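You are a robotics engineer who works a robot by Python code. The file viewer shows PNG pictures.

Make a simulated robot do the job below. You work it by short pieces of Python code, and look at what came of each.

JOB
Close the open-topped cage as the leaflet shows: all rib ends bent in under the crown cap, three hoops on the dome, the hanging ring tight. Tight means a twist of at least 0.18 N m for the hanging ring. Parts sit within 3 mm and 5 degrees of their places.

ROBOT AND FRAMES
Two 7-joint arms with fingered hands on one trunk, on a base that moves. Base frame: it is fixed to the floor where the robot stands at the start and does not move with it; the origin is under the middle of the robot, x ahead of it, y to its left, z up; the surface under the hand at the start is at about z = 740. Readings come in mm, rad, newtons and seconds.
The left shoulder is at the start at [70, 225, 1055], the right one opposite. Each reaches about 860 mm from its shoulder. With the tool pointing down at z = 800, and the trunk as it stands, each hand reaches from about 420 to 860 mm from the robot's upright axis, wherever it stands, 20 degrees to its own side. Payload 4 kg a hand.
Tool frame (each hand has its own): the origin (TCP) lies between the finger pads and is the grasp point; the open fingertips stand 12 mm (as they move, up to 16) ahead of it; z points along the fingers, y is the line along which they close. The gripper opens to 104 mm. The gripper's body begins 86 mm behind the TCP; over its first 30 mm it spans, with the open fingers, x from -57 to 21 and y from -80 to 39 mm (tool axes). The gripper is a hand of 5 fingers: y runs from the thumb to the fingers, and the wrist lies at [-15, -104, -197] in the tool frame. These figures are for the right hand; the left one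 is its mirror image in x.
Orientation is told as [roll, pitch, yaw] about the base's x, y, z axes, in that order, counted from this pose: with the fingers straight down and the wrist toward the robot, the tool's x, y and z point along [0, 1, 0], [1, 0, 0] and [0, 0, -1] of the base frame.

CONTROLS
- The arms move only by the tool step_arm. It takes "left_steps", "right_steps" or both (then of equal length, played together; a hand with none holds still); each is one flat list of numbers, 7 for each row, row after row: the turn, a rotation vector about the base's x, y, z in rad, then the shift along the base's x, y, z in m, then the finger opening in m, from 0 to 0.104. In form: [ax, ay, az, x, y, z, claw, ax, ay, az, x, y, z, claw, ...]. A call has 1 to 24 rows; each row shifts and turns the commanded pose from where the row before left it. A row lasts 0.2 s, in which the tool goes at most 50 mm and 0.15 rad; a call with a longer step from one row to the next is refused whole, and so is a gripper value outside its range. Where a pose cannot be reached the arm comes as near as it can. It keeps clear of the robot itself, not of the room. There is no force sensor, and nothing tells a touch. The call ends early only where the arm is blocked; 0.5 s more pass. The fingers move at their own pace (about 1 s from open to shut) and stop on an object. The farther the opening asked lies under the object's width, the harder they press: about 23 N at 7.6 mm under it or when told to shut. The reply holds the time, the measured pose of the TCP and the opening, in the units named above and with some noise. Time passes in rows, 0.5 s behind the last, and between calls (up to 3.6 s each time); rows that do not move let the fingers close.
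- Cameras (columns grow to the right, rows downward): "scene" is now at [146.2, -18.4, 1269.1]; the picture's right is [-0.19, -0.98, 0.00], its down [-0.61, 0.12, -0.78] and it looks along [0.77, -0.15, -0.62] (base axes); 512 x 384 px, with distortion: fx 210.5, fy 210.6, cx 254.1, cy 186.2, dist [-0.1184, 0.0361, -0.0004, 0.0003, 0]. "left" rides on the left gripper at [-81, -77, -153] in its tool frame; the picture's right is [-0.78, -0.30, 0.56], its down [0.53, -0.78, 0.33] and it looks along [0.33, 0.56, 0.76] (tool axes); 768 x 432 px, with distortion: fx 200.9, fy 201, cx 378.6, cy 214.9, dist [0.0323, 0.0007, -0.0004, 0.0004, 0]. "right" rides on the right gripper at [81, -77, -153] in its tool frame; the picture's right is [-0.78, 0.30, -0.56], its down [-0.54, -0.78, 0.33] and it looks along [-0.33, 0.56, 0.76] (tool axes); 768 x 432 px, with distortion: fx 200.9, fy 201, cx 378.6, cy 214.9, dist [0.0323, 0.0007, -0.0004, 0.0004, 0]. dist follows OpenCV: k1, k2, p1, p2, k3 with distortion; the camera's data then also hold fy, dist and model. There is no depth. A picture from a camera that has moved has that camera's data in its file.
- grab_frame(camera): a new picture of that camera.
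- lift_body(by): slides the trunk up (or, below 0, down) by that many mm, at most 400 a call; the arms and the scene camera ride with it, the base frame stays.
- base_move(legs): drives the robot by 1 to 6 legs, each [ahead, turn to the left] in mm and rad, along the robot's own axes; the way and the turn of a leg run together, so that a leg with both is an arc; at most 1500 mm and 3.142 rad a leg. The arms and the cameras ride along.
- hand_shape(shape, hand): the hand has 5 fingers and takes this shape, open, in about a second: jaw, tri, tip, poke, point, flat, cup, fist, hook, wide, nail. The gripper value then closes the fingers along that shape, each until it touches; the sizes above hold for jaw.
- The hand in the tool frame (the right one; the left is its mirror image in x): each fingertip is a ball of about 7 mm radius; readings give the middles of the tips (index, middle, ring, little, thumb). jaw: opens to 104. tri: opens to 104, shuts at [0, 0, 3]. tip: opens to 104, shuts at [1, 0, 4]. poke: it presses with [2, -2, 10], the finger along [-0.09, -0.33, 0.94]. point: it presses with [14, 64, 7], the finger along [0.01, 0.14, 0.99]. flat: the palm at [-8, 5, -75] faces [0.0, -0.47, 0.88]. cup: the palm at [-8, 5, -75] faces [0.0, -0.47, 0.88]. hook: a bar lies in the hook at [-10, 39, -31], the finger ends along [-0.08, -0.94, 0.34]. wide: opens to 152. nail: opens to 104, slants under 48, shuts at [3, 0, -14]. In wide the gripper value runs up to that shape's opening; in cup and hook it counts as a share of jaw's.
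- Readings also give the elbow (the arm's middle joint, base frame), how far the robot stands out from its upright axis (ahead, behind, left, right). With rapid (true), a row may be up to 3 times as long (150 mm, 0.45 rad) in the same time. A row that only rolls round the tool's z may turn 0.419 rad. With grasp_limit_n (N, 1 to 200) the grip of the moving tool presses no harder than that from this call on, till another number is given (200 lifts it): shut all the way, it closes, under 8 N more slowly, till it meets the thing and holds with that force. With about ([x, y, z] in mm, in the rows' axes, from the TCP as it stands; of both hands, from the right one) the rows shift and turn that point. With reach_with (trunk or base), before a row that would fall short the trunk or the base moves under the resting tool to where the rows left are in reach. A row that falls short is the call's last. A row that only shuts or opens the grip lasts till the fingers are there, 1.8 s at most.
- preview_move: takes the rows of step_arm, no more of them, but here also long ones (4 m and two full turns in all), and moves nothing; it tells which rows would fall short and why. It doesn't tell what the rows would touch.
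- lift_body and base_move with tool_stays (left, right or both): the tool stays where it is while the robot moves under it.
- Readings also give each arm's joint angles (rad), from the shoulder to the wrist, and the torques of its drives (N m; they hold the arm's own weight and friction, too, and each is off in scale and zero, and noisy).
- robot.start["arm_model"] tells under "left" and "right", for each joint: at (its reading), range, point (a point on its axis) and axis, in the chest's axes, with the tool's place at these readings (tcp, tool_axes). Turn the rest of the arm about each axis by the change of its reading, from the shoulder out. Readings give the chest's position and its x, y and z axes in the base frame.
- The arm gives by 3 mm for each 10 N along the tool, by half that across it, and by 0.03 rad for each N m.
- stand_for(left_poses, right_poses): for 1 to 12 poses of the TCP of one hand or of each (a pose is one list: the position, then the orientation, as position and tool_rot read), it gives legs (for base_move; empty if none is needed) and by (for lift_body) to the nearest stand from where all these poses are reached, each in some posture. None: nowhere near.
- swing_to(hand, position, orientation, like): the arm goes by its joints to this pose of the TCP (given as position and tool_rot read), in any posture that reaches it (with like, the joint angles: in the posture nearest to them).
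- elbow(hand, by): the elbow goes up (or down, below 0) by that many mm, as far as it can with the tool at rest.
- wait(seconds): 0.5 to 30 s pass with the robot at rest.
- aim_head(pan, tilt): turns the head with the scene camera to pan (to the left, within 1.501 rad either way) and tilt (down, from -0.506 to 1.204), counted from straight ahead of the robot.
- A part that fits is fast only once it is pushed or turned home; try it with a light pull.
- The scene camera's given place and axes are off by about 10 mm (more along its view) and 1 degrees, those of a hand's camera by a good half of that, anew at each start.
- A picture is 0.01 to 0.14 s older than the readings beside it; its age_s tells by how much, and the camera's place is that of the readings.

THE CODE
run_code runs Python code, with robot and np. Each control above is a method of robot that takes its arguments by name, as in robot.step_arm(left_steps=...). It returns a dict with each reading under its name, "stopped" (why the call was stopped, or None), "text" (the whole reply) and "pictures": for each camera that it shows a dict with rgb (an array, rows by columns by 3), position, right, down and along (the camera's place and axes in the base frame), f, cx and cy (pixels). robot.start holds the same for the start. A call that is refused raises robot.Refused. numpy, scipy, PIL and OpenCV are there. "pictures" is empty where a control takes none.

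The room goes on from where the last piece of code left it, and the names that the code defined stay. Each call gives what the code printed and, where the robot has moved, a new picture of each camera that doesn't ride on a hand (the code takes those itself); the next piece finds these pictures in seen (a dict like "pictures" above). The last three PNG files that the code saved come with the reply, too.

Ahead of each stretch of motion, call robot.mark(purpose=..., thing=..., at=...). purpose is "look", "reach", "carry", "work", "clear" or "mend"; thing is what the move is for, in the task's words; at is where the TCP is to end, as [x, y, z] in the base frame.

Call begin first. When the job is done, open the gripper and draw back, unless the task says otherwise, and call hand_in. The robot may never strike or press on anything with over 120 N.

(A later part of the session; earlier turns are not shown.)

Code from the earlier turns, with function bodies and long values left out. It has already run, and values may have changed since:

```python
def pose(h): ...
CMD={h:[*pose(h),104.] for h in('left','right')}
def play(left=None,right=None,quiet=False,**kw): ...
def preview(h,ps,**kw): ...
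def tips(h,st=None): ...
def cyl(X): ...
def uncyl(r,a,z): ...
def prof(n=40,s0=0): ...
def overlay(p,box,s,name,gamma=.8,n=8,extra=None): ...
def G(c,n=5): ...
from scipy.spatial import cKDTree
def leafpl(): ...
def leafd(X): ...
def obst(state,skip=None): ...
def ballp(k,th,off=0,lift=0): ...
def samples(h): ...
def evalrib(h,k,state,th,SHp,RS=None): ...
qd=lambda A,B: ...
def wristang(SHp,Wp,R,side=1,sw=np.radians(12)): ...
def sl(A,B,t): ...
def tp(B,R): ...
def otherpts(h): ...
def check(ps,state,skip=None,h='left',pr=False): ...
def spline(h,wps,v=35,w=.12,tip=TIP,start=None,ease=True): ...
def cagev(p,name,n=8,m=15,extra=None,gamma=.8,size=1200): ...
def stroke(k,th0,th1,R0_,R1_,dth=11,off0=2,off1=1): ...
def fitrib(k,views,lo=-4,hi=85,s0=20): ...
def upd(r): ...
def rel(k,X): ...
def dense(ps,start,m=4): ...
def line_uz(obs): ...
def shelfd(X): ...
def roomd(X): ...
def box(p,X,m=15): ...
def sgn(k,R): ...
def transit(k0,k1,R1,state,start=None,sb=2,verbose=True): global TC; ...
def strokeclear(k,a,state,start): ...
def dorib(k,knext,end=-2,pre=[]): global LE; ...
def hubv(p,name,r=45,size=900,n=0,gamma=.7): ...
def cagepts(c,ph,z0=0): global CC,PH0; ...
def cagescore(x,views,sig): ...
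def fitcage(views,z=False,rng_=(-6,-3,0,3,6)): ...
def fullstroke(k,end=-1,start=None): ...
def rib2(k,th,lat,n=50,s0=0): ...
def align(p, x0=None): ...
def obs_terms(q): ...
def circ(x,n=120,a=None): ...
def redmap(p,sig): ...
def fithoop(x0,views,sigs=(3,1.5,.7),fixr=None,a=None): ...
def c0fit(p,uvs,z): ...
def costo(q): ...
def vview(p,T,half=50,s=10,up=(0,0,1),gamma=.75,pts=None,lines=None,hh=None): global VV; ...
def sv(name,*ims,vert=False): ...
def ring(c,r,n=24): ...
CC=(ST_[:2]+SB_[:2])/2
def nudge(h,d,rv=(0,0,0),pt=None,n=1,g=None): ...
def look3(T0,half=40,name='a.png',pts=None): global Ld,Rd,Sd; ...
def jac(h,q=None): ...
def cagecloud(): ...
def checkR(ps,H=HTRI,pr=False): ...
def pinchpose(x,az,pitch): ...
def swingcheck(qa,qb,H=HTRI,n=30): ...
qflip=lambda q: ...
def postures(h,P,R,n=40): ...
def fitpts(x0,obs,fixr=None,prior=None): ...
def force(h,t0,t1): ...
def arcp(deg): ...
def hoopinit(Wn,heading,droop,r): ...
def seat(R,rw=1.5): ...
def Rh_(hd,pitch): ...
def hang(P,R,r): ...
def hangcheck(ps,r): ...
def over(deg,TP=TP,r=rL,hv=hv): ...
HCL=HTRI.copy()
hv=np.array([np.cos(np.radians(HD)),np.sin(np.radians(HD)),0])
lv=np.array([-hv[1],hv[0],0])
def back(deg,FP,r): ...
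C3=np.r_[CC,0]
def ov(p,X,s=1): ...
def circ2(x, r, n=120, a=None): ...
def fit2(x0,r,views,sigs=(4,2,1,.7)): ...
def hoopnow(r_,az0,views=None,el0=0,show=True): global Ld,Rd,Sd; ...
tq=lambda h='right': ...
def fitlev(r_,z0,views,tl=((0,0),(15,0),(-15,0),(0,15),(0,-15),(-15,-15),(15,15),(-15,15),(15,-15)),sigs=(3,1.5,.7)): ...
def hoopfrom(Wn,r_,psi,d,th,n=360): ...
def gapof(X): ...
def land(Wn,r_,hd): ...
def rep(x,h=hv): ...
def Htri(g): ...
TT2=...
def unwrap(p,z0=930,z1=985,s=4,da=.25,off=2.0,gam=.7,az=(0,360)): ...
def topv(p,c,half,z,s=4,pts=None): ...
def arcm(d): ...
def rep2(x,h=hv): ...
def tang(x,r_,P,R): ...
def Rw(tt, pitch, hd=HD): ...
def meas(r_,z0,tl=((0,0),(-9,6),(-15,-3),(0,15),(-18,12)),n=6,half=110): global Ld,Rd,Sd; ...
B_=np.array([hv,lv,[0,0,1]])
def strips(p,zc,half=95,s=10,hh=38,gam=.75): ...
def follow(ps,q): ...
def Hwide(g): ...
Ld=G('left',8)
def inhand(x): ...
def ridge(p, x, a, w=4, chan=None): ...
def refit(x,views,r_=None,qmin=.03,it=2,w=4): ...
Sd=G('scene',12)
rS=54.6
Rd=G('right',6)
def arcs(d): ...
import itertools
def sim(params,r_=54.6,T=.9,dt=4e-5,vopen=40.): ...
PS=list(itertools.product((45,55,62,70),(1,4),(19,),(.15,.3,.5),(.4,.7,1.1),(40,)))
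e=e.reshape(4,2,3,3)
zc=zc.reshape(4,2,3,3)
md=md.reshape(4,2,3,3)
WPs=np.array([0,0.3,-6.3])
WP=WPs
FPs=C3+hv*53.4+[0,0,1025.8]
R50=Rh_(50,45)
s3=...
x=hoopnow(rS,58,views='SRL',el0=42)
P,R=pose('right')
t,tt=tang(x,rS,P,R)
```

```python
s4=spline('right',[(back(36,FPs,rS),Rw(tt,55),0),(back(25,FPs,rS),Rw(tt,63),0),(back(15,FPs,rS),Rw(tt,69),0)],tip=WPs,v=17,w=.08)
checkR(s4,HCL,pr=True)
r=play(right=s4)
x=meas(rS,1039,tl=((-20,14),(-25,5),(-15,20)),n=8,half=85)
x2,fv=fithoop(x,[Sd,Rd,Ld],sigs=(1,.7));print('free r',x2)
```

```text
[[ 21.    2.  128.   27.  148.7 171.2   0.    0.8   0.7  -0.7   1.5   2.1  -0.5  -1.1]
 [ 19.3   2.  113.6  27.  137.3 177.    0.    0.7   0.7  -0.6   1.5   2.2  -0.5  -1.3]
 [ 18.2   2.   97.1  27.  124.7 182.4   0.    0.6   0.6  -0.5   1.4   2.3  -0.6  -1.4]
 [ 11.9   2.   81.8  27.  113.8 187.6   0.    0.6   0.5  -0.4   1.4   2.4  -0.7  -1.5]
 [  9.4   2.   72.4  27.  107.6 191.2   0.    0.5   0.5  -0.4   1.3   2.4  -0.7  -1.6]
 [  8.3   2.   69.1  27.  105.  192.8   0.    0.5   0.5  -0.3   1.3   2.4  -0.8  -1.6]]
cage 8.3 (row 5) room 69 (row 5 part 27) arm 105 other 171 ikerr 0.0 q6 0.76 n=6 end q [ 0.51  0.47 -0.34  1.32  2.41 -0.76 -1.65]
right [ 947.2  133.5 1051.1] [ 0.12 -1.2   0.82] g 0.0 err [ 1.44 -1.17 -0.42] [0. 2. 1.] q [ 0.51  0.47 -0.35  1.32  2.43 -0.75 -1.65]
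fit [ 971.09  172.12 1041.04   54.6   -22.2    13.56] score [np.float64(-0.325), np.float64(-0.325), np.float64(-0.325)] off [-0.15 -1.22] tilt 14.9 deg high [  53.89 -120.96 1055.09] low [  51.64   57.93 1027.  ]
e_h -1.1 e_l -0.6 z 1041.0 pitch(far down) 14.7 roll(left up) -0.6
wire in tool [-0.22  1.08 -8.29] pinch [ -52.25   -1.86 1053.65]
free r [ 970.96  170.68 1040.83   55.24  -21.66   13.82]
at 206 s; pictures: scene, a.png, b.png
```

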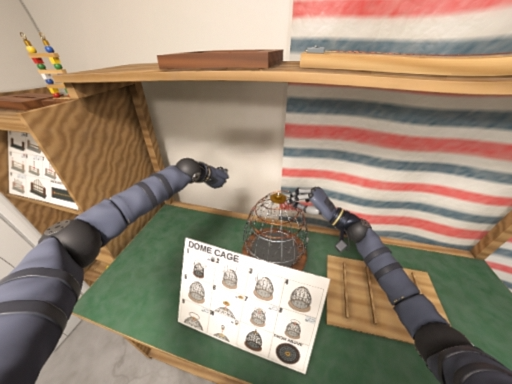

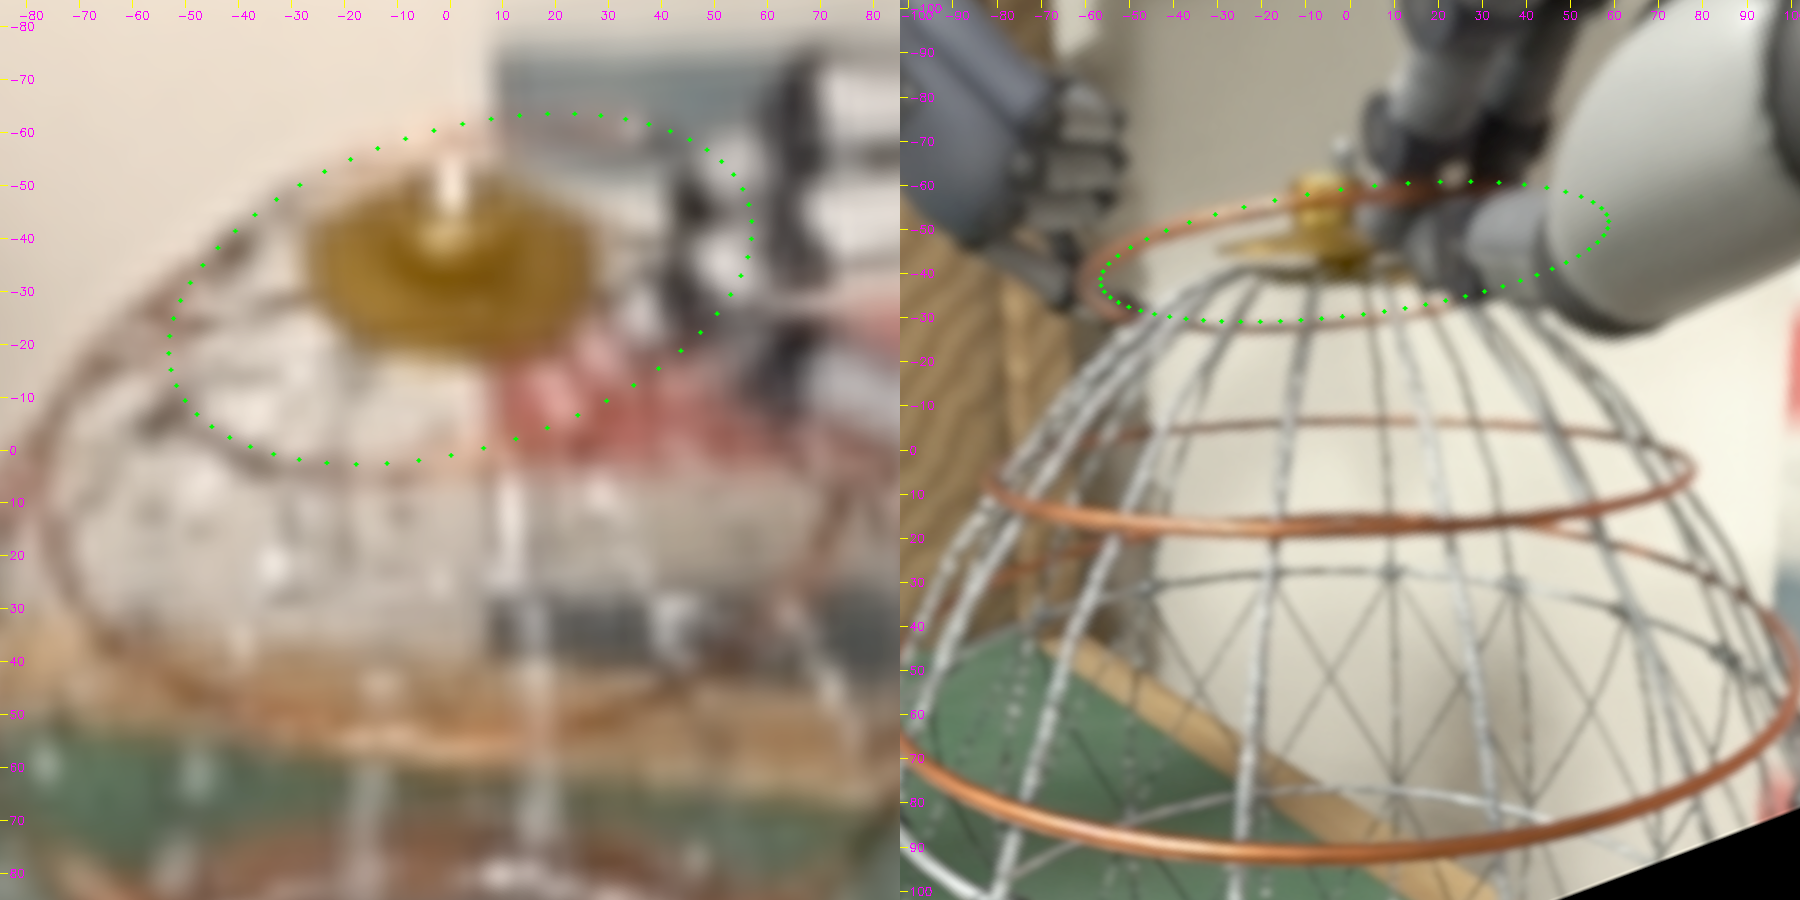

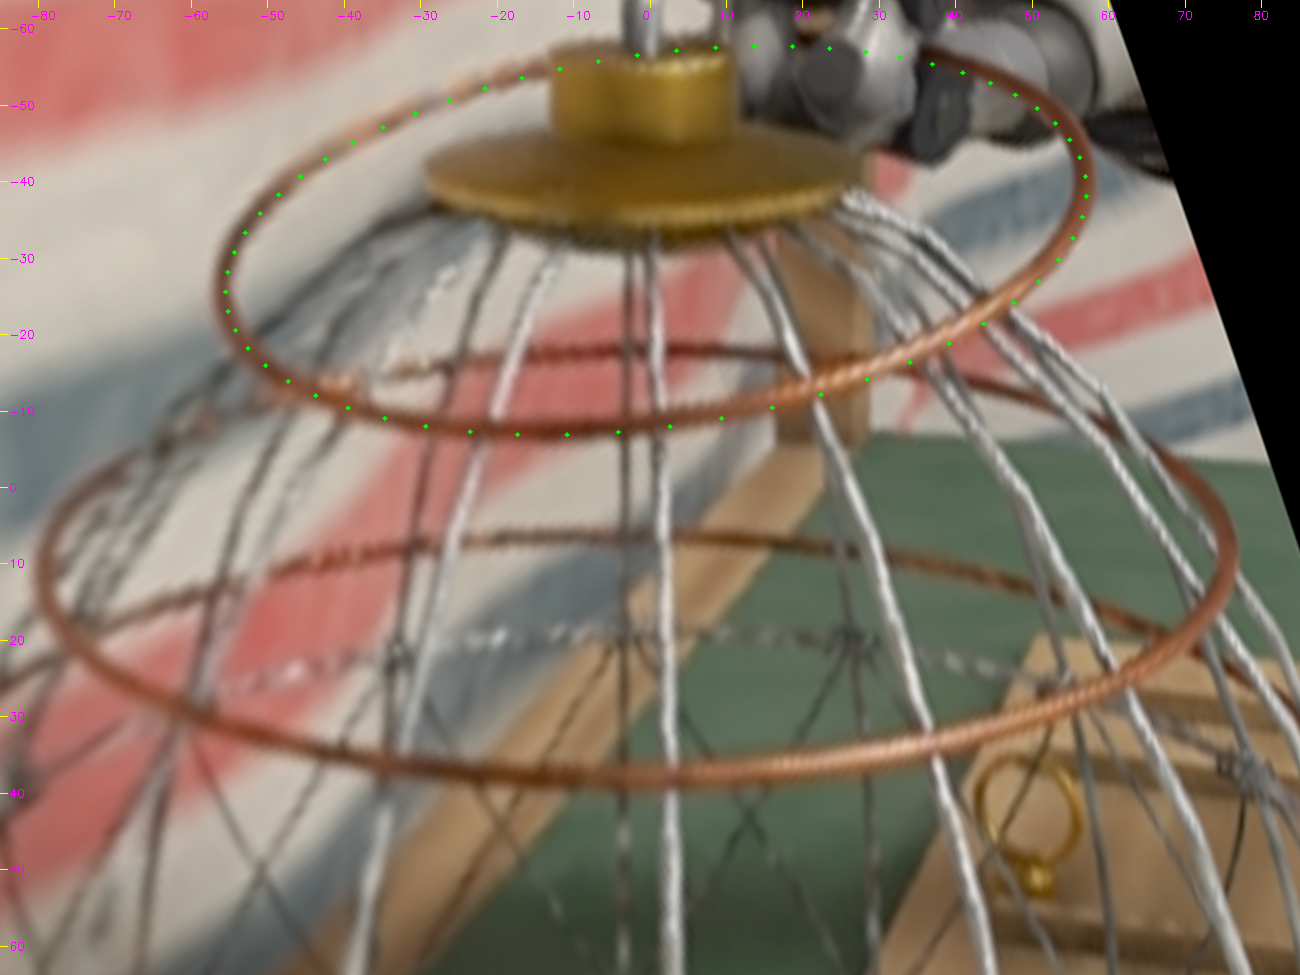

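```python
P,R,g=CMD['right'];dW=R@np.array([0,-14.3,1.8]);print(B_@dW)
d1=hv*(-0.9)+np.array([0,0,-9.5]);d2=hv*(-1.3)+np.array([0,0,-14.2])+lv*1.0-dW;print(B_@d2)
ps=[(P+d1*.6,R,0),(P+d1,R,0),(P+d1,R,0)]+[(P+d1+d2*f,R,g_) for f,g_ in((.45,8),(.73,16),(1,24))]
checkR(ps[:3],HCL)
for p_ in ps[3:]:
    H=Htri(p_[2]);X=p_[0]+H[:,:3]@p_[1].T;print(cyl(X[2]),(TT2.query(X[:5])[0]-H[:5,3]-1.3).round(1))
t_a=tq().copy()
r=play(right=ps)
print(force('right',t_a,tq()));P,R=pose('right');T_=np.array(tips('right'));print((T_-P)@R,cyl(T_[4]))
x=meas(rS,1028,tl=((0,0),(-5,3),(-10,7)),n=8,half=85)
sv('c.png',np.vstack([unwrap(p,985,1045,s=5,da=.2) for p in(Ld,Rd)]))
```

```text
[ -3.42   0.76 -13.98]
[ 2.12  0.24 -0.22]
cage 2.6 (row 1) room 66 (row 1 part 27) arm 105 other 192 ikerr 0.0 q6 0.77 n=3 end q [ 0.5   0.46 -0.34  1.3   2.43 -0.77 -1.67]
[  47.56 -124.19 1030.12] [ 6.9  7.   0.5 23.  23.6]
[  48.4  -124.54 1026.33] [ 9.3  9.5  0.2 24.7 25.3]
[  49.26 -124.87 1022.54] [11.7 12.1  0.6 26.5 27.1]
right [ 947.   136.  1041.4] [ 0.12 -1.2   0.82] g 26.7 err [ 0.76  0.18 -0.4 ] [-1.  2. -0.] q [ 0.51  0.46 -0.34  1.29  2.42 -0.77 -1.67]
[2.76 0.84 0.3 ]
[[  8.   18.6   4.3]
 [ -8.2  18.6   4.4]
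 [-24.8  -7.1 -54.7]
 [-35.7  -8.2 -61.9]
 [ -0.  -22.5   2.4]] [  50.35 -124.47 1019.57]
fit [ 975.11  178.35 1024.74   54.6    -5.11    0.67] score [np.float64(-0.411), np.float64(-0.411), np.float64(-0.411)] off [3.87 5.01] tilt 3.0 deg high [  49.16  -93.79 1027.55] low [  60.09   79.46 1021.93]
e_h 6.3 e_l -0.4 z 1024.7 pitch(far down) 2.6 roll(left up) -1.3
wire in tool [ -0.84 -14.5    1.65] pinch [ -50.28   -0.3  1043.95]
at 208 s; pictures: scene, a.png, b.png, c.png
```

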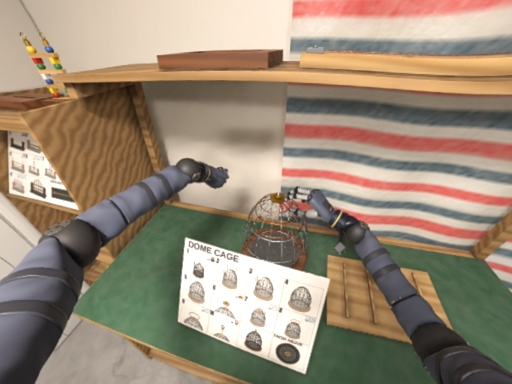

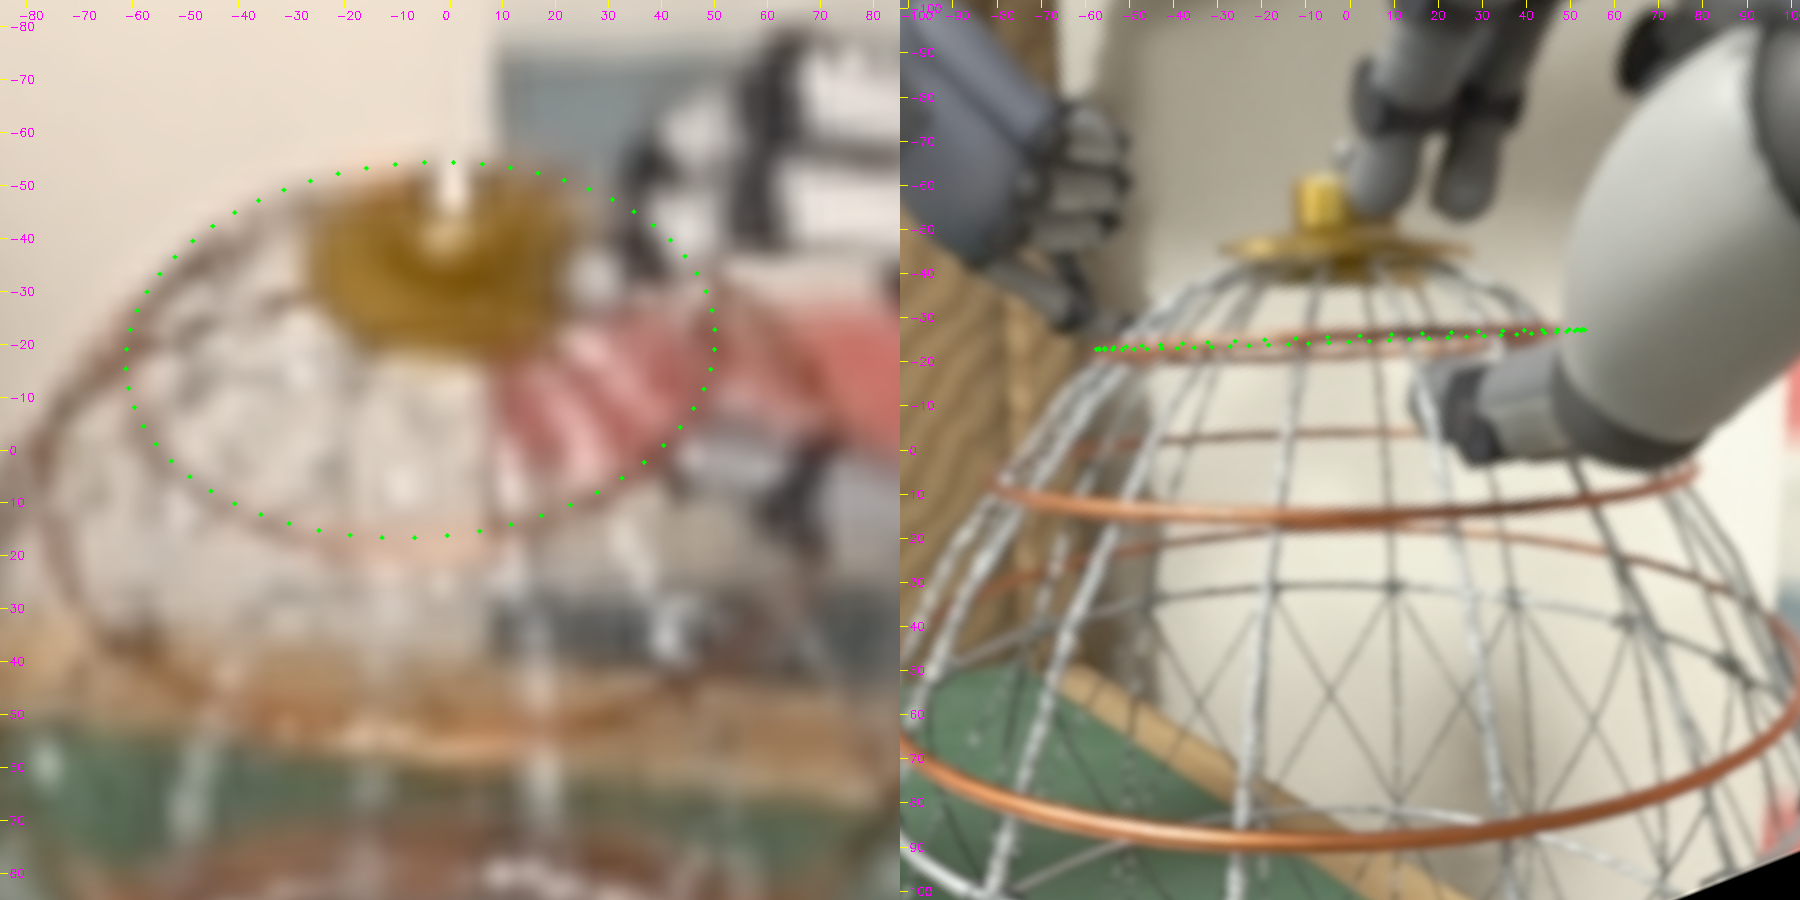

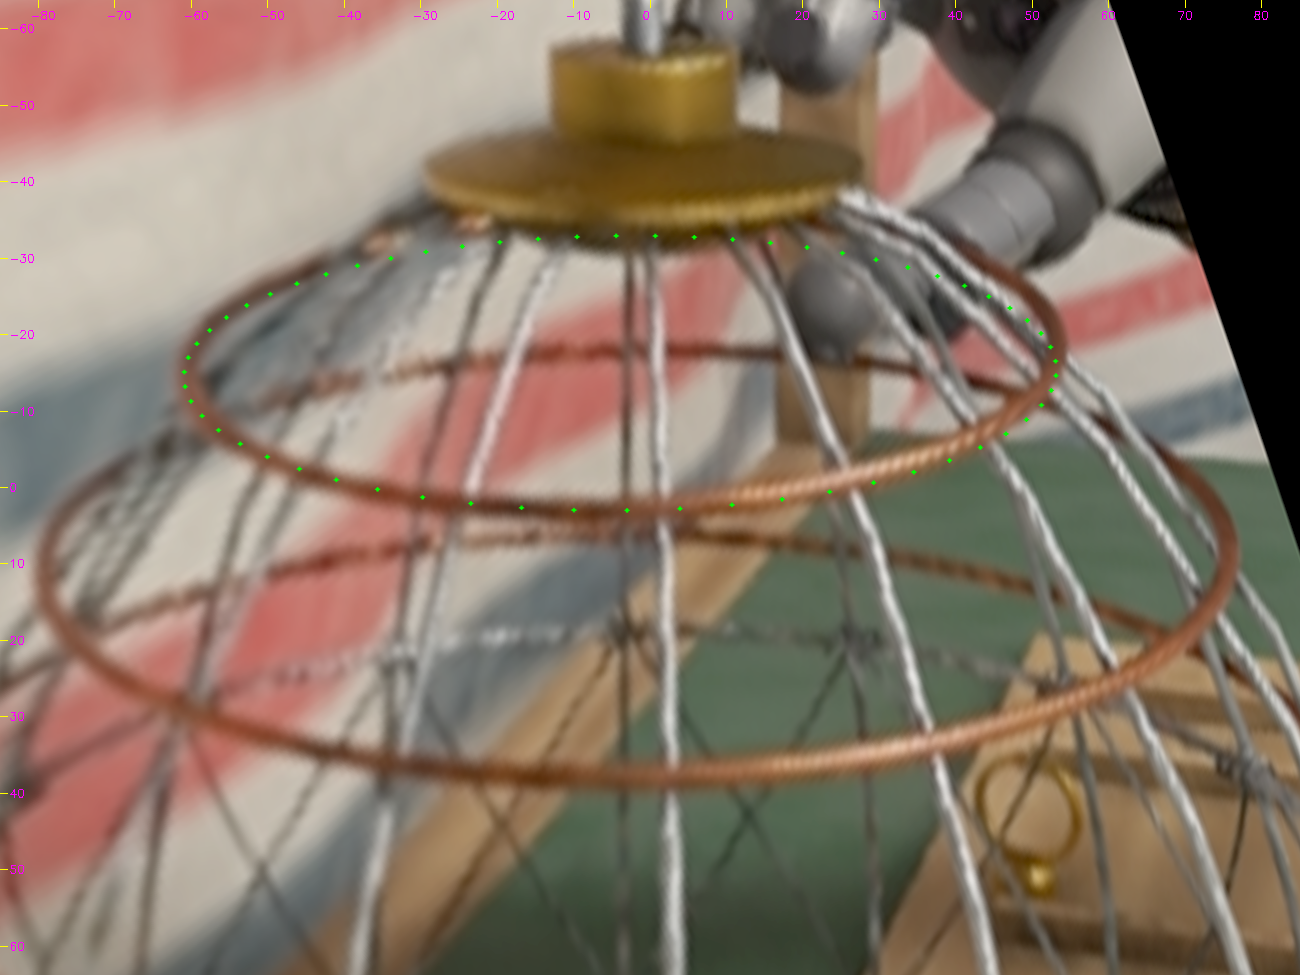

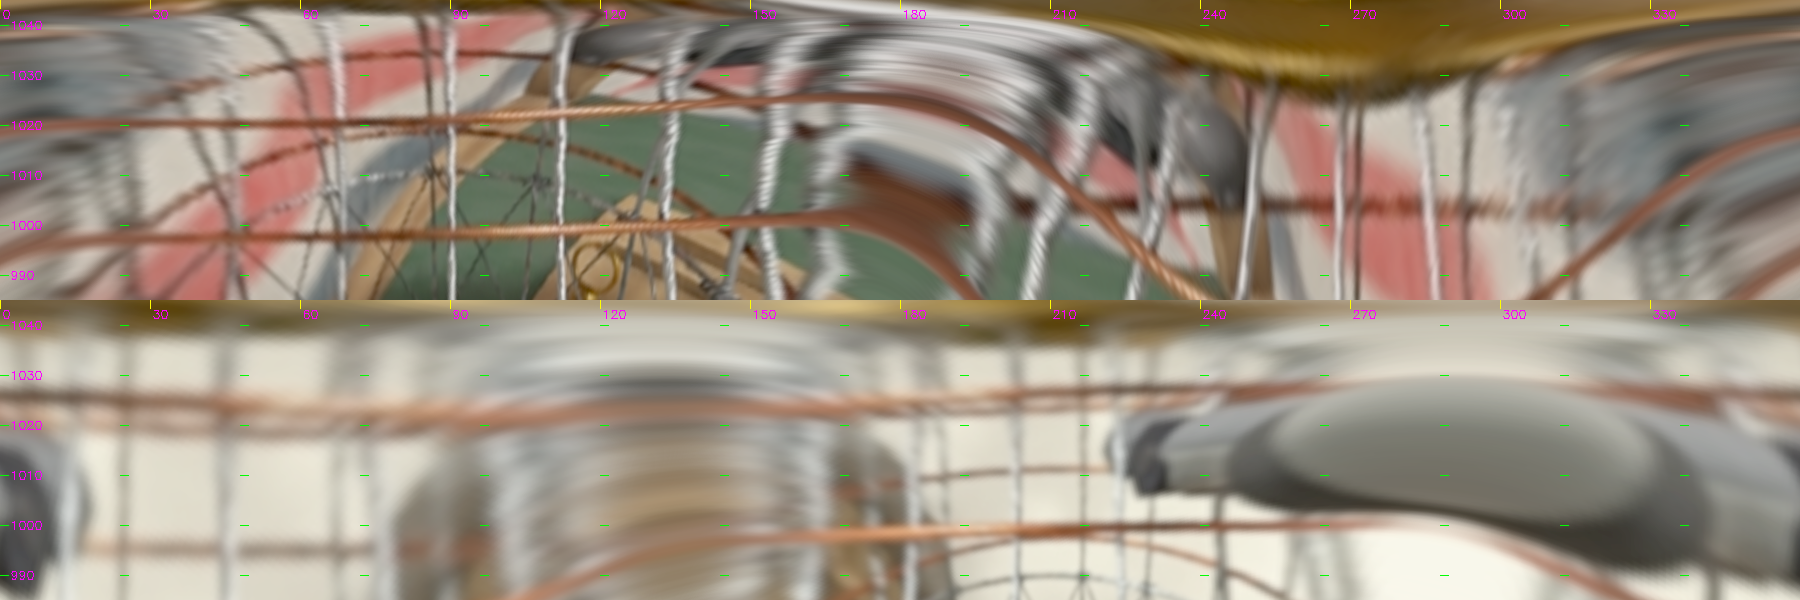

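```python
TH27=np.array([0,-22.3,2.5]);AZs=236.8
P,R,g=CMD['right'];print(cyl(P+R@TH27));R55=Rh_(55,55)
robot.mark(purpose='mend',thing='small hoop',at=(uncyl(52,AZs,1035)-R55@TH27).tolist())
ps=spline('right',[(uncyl(56,236,1019.3),R,24),(uncyl(64,236,1023),R,24),(uncyl(64,236.3,1036),sl(R,R55,.4),24),(uncyl(54,AZs,1043),sl(R,R55,.85),24),(uncyl(46.8,AZs,1041.5),R55,24)],tip=TH27,v=9,w=.09)
TH=cKDTree(np.vstack([circ([*CC,1002.5,75,0,0],360),circ([*CC,1030,49.5,0,0],360)]));KN=cKDTree(np.vstack([uncyl(r_,np.arange(0,360,5),z_) for r_,z_ in((27.5,1046),(20,1048),(12,1055),(12,1061),(2.5,1070))]))
for p_ in ps:
    H=Htri(27);H[2,:3]=TH27;X=p_[0]+H[:,:3]@p_[1].T;d=TH.query(X)[0]-H[:,3]-1.5;print(cyl(X[2]),'hoops',d.min().round(1),d.argmin(),'cap',(KN.query(X)[0]-H[:,3]).min().round(1),'ribs',(TT2.query(X)[0]-H[:,3]-1.3).min().round(1))
checkR(ps,H)
```

```text
[  50.73 -125.04 1020.11]
[  58.61 -123.89 1019.69] hoops 5.1 2 cap 13.5 ribs 2.7
[  64.03 -123.98 1023.94] hoops 7.0 2 cap 20.0 ribs 5.9
[  64.06 -123.81 1032.35] hoops 6.1 2 cap 24.0 ribs 10.1
[  62.26 -123.55 1039.05] hoops 6.9 2 cap 26.1 ribs 12.9
[  54.41 -123.21 1042.98] hoops 5.2 2 cap 19.1 ribs 10.4
[  49.2  -123.16 1042.4 ] hoops 3.7 2 cap 14.1 ribs 6.9
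[  46.8 -123.2 1041.5] hoops 3.1 2 cap 11.6 ribs 5.0
cage 3.0 (row 0) room 66 (row 0 part 27) arm 108 other 171 ikerr 0.0 q6 0.78 n=7 end q [ 0.69  0.63 -0.59  1.39  2.24 -0.64 -1.35]
at 208 s; pictures: none, as the robot has not moved
```

```python
r=play(right=ps)
P,R=pose('right');T_=np.array(tips('right'));print((T_-P)@R,cyl(T_[4]));t_a=tq().copy()
def look2(n=8,zc=1028,half=70):
    global Ld,Rd
    Ld=G('left',n);Rd=G('right',n);print(cyl(Rd['position']))
    sv('a.png',np.vstack([vview(Ld,[*CC,zc],half,1600/2/half,hh=half*.55),vview(Rd,[*CC,zc],half,1600/2/half,hh=half*.55)]))
    sv('b.png',np.vstack([unwrap(p,985,1045,s=6,da=.2) for p in(Ld,Rd)]))
look2()
```

```text
right [ 951.1  142.8 1060.6] [-0.   -0.96  0.96] g 24.1 err [-0.68 -0.18 -0.6 ] [-1. -1. -5.] q [ 0.69  0.64 -0.6   1.4   2.26 -0.62 -1.36]
[[  8.   18.6   4.3]
 [ -8.2  18.6   4.4]
 [-24.8  -7.1 -54.7]
 [-35.7  -8.2 -61.9]
 [  0.4 -20.2   3.2]] [  45.54 -124.24 1042.22]
[ 224.26 -147.62 1088.31]
at 210 s; pictures: scene, a.png, b.png
```

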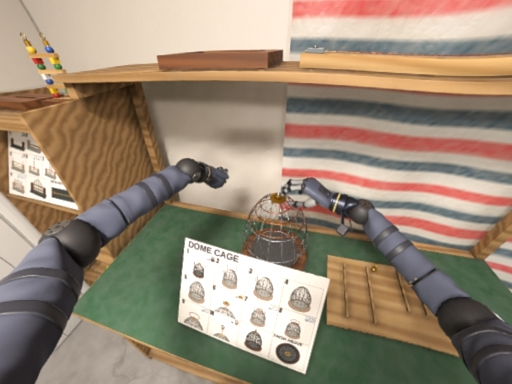

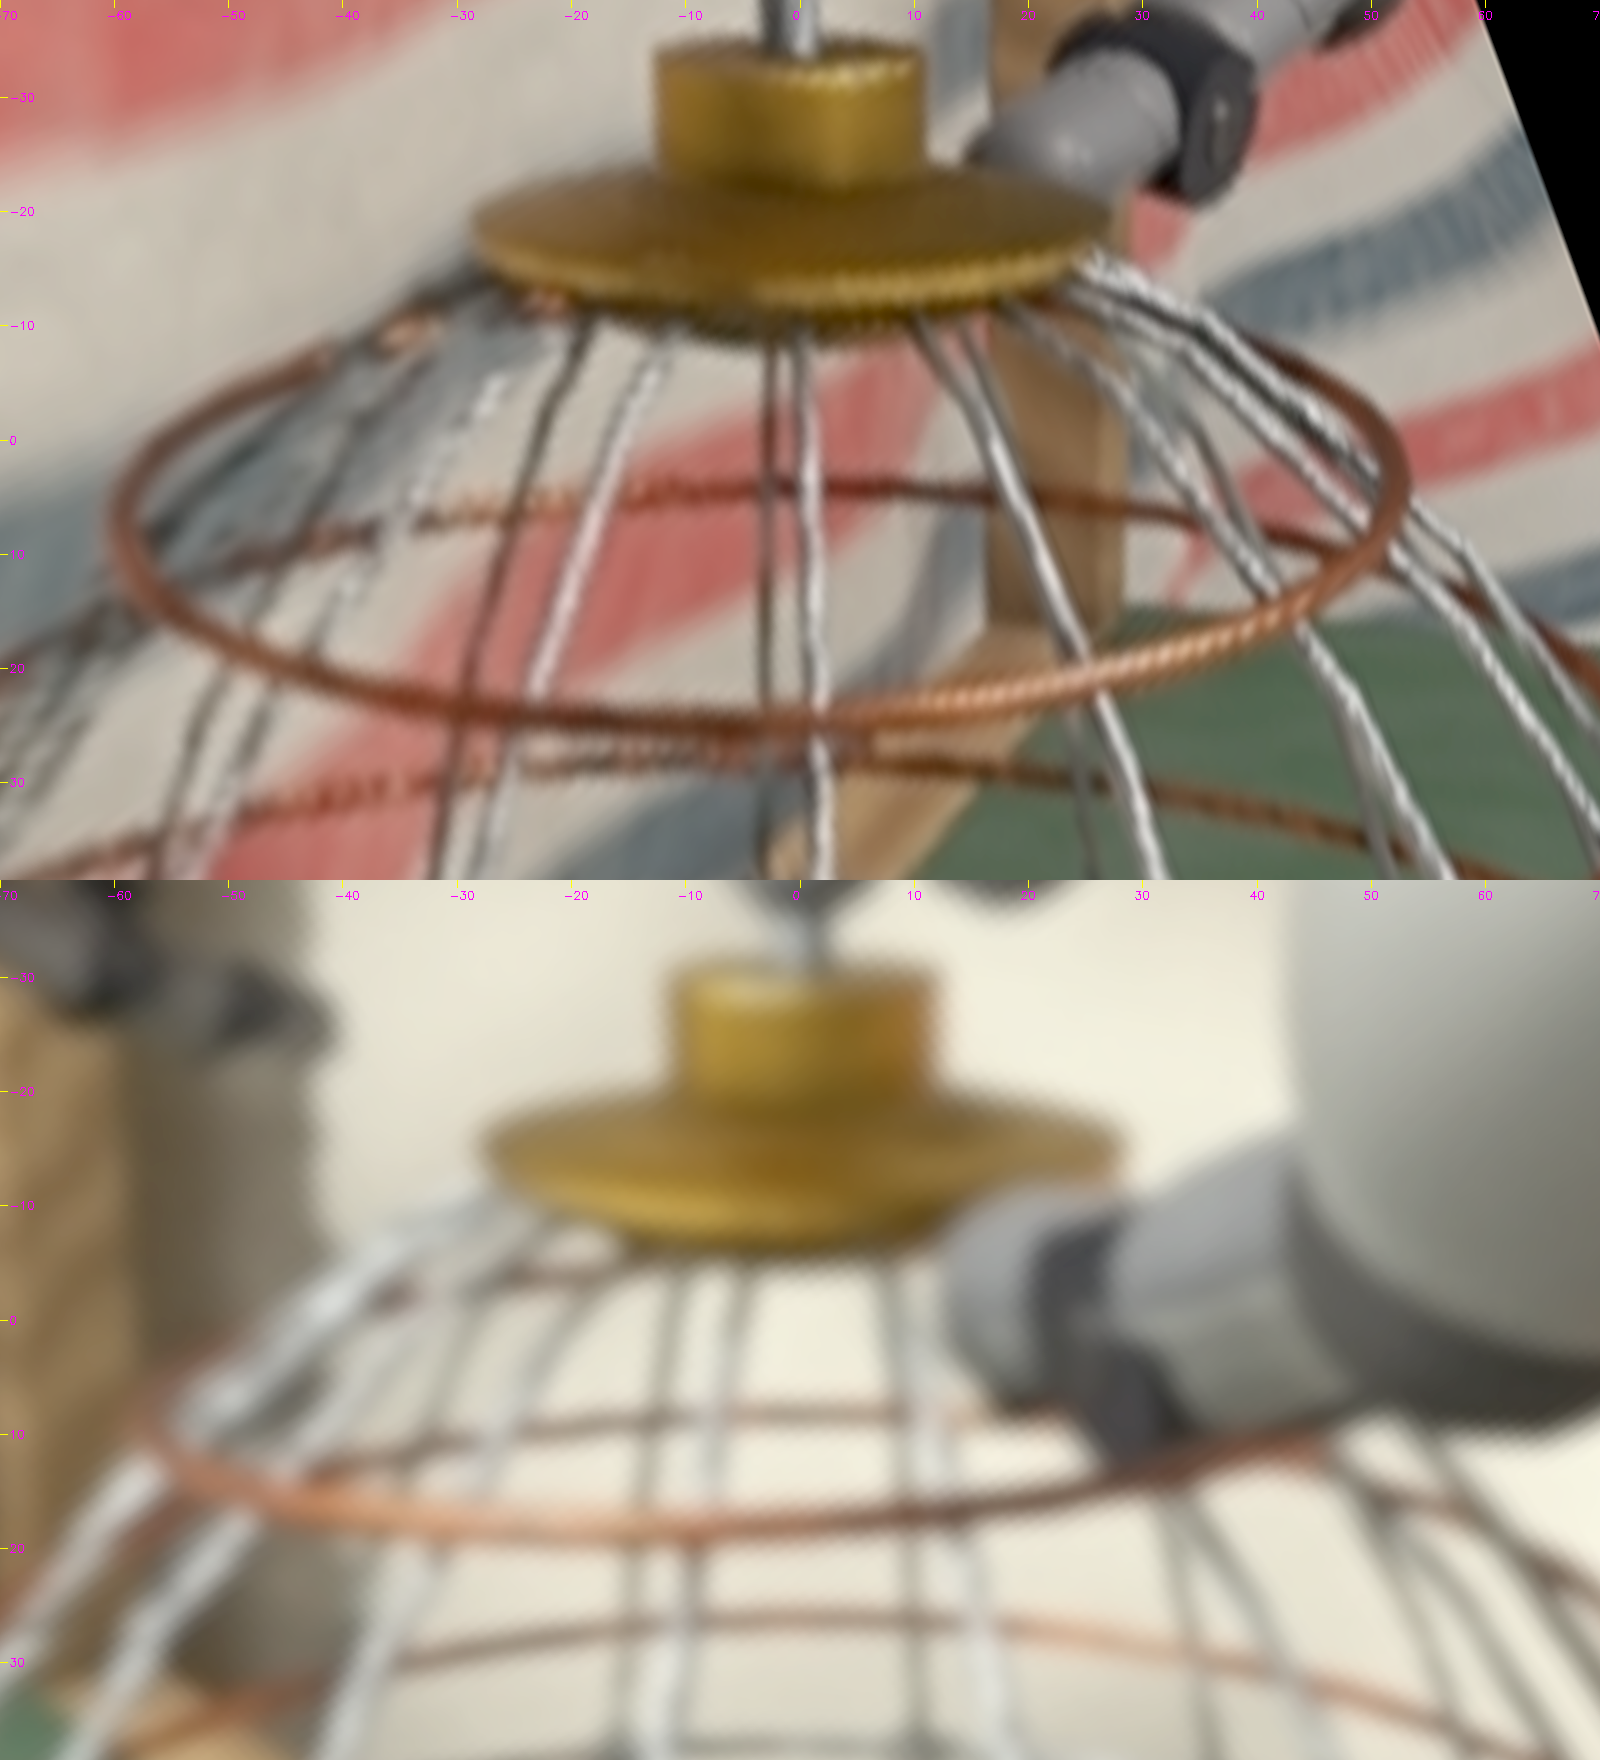

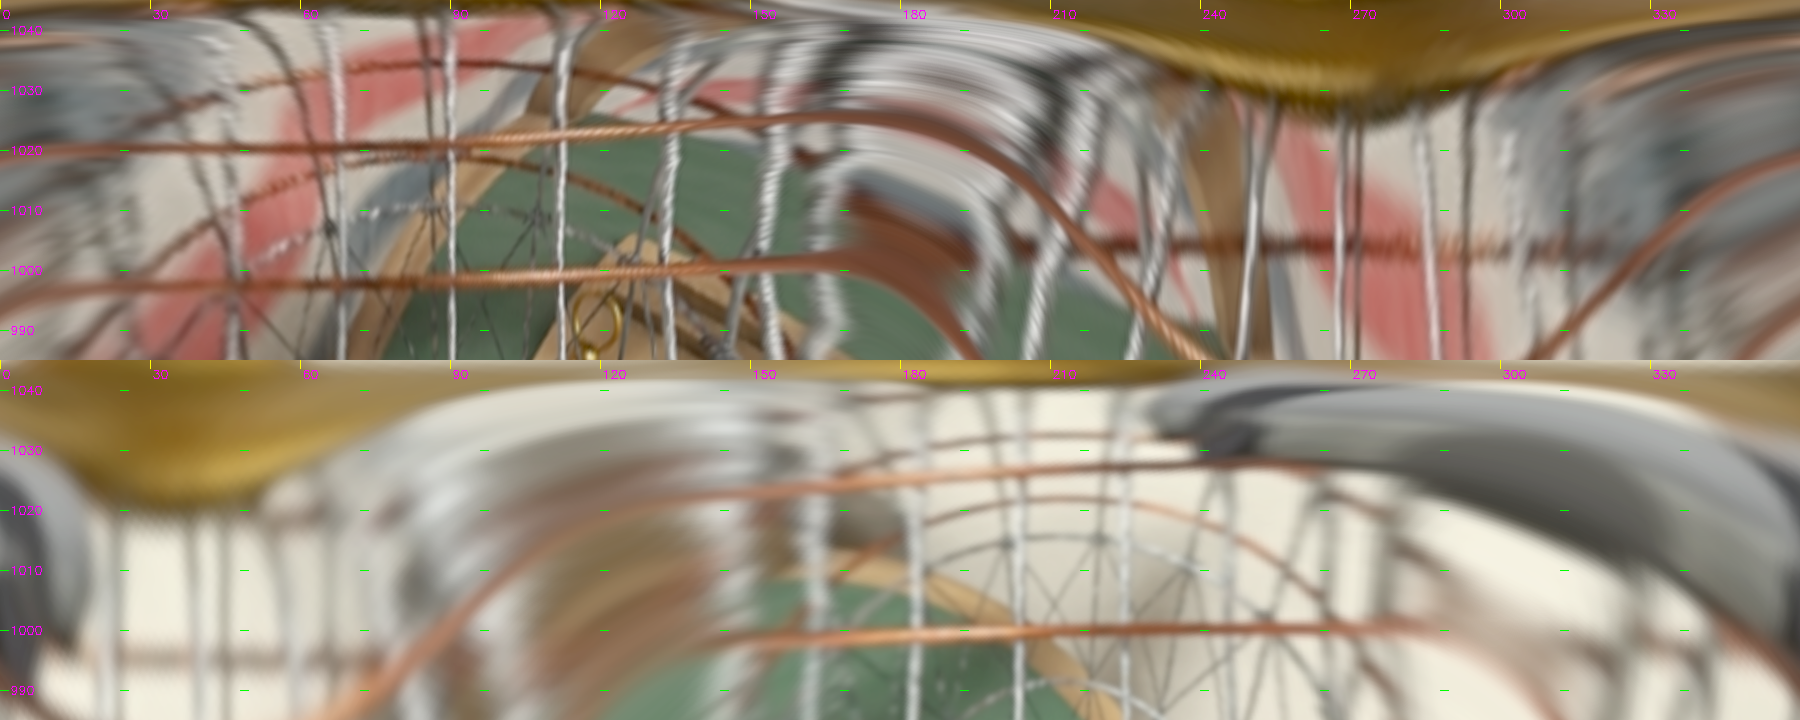

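```python
ur=uncyl(1,239,0)-C3;P,R,g=CMD['right']
ps=[(P+ur*0.5+[0,0,-2.5],R,24),(P+ur*1.6+[0,0,-4.3],R,24),(P+ur*3.4+[0,0,-6.2],R,24)]
r=play(right=ps)
P,R=pose('right');T_=np.array(tips('right'));print(cyl(T_[4]),force('right',t_a,tq()))
look2()
```

```text
right [ 950.2  140.4 1056.3] [-0.   -0.96  0.96] g 24.1 err [0.17 0.33 1.3 ] [ 1. -3. -4.] q [ 0.68  0.63 -0.59  1.39  2.27 -0.64 -1.38]
[  47.99 -123.51 1037.9 ] [-0.33 -0.08  0.46]
[ 228.8  -147.42 1082.21]
at 211 s; pictures: scene, a.png, b.png
```

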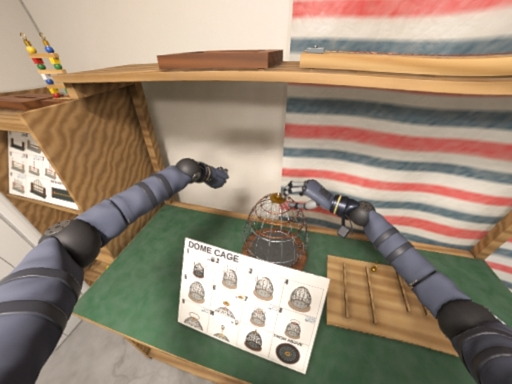

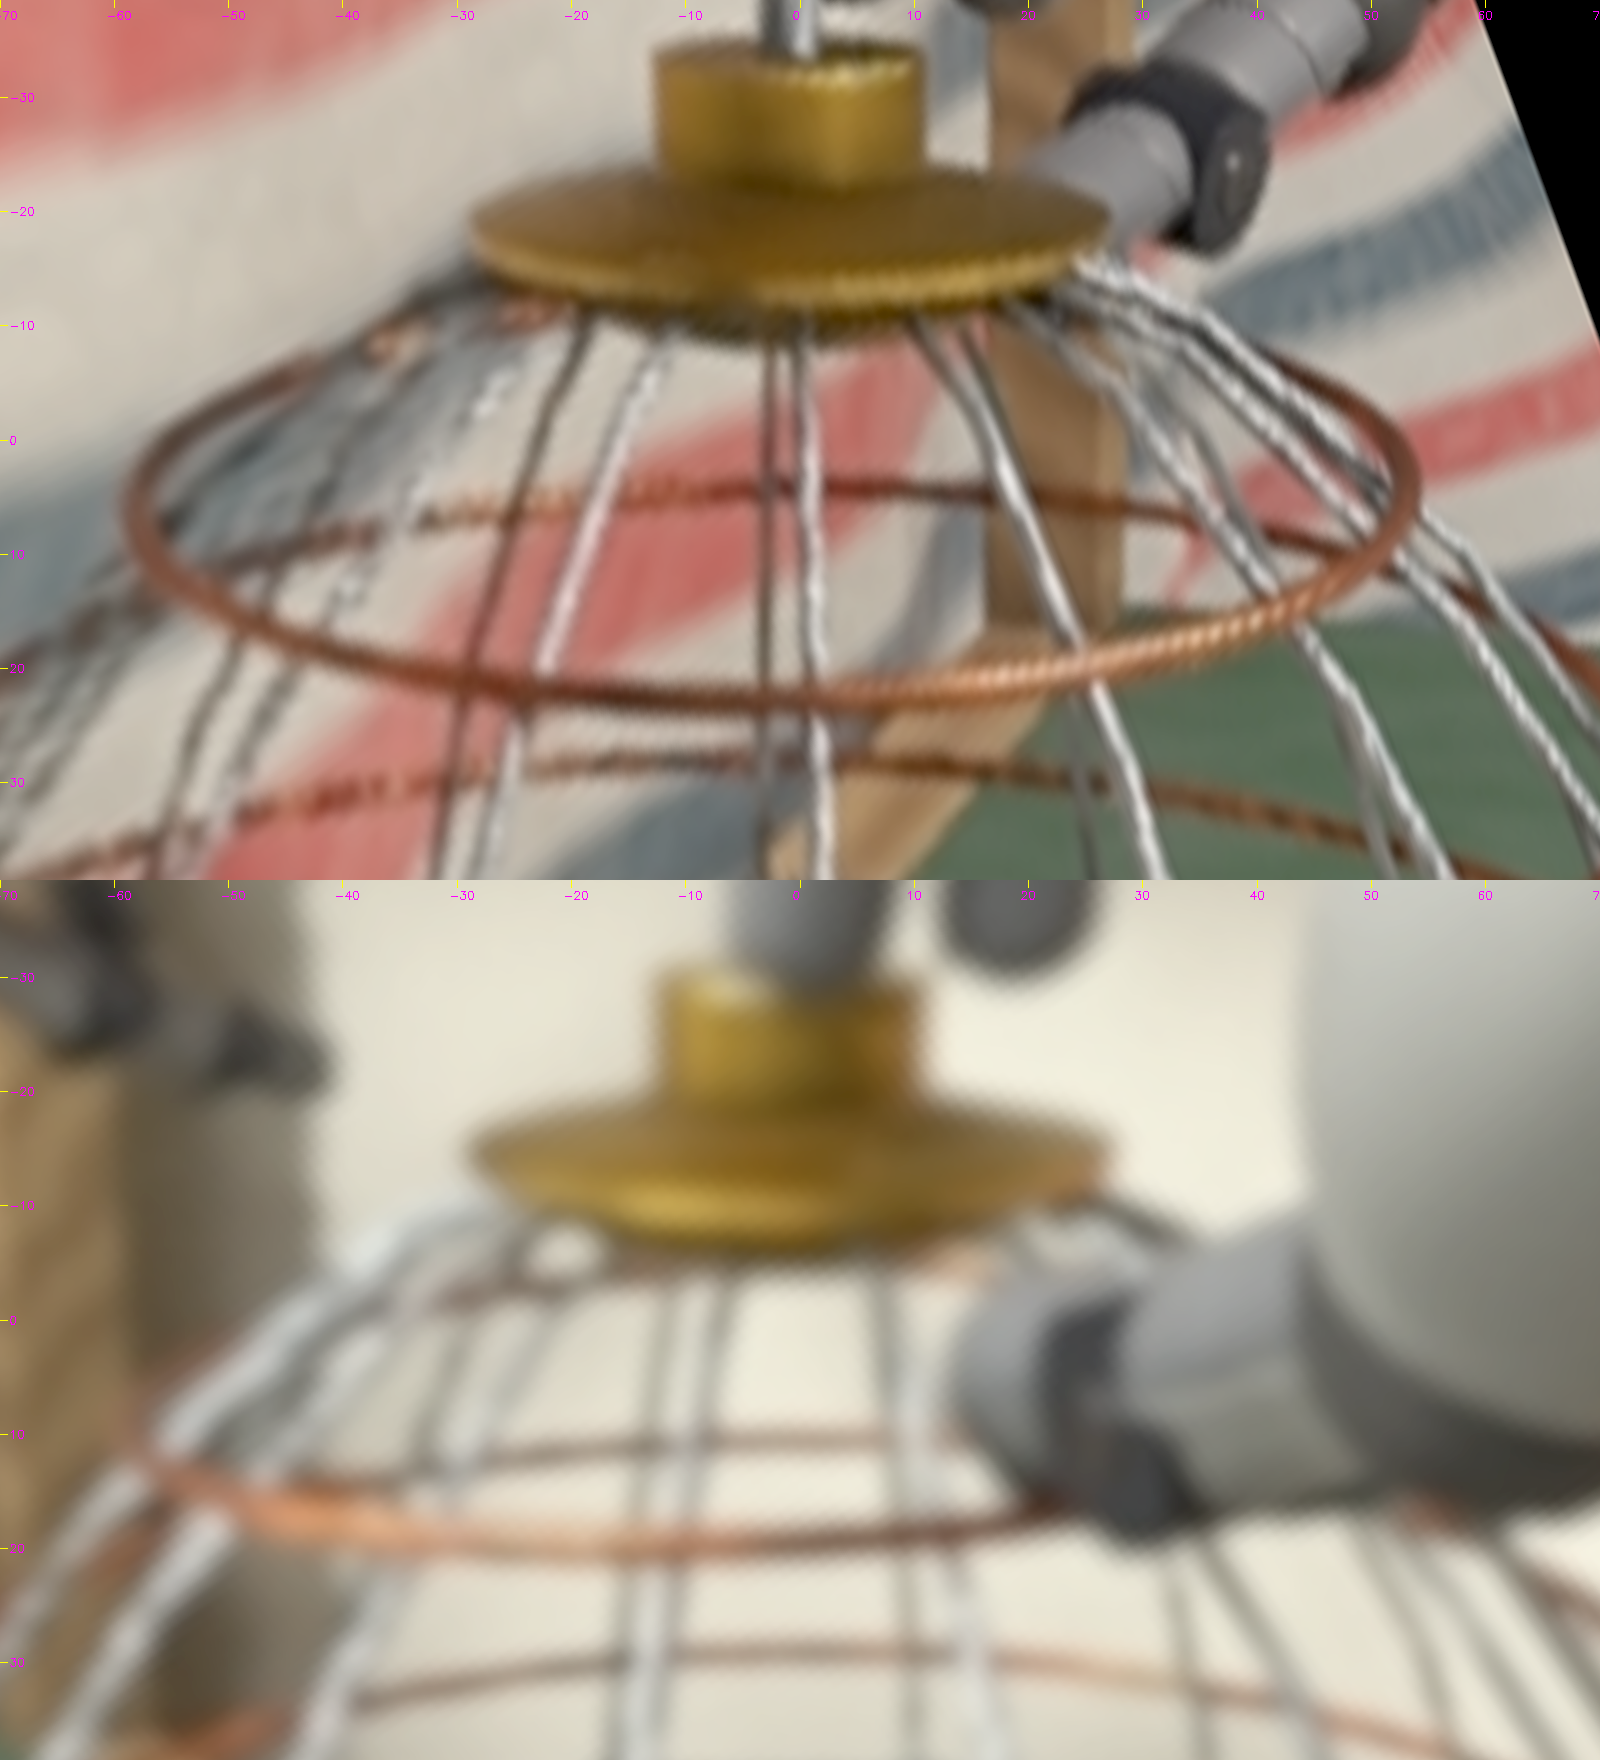

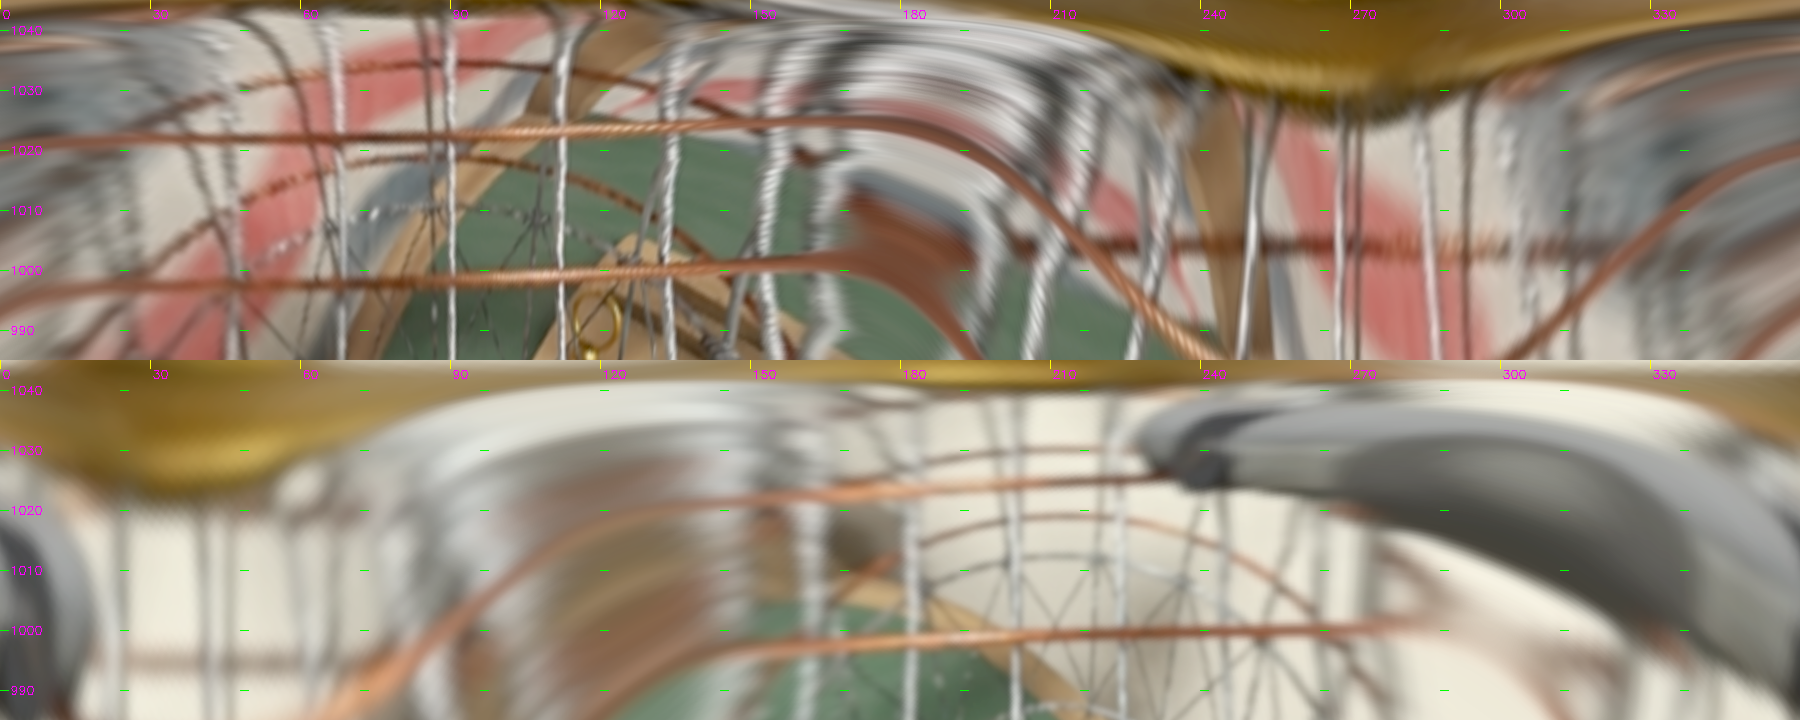

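```python
P,R,g=CMD['right']
r=play(right=[(P+ur*1.3+[0,0,-1.15],R,24),(P+ur*2.5+[0,0,-2.2],R,24)])
P,R=pose('right');T_=np.array(tips('right'));print(cyl(T_[4]),force('right',t_a,tq()))
look2()
```

```text
right [ 948.9  140.3 1053.1] [-0.   -0.96  0.96] g 24.1 err [0.16 2.38 0.3 ] [ 1. -3. -4.] q [ 0.67  0.63 -0.58  1.39  2.27 -0.64 -1.38]
[  48.81 -124.72 1034.7 ] [ 2.71  1.6  -0.06]
[ 231.06 -147.28 1079.  ]
at 212 s; pictures: scene, a.png, b.png
```

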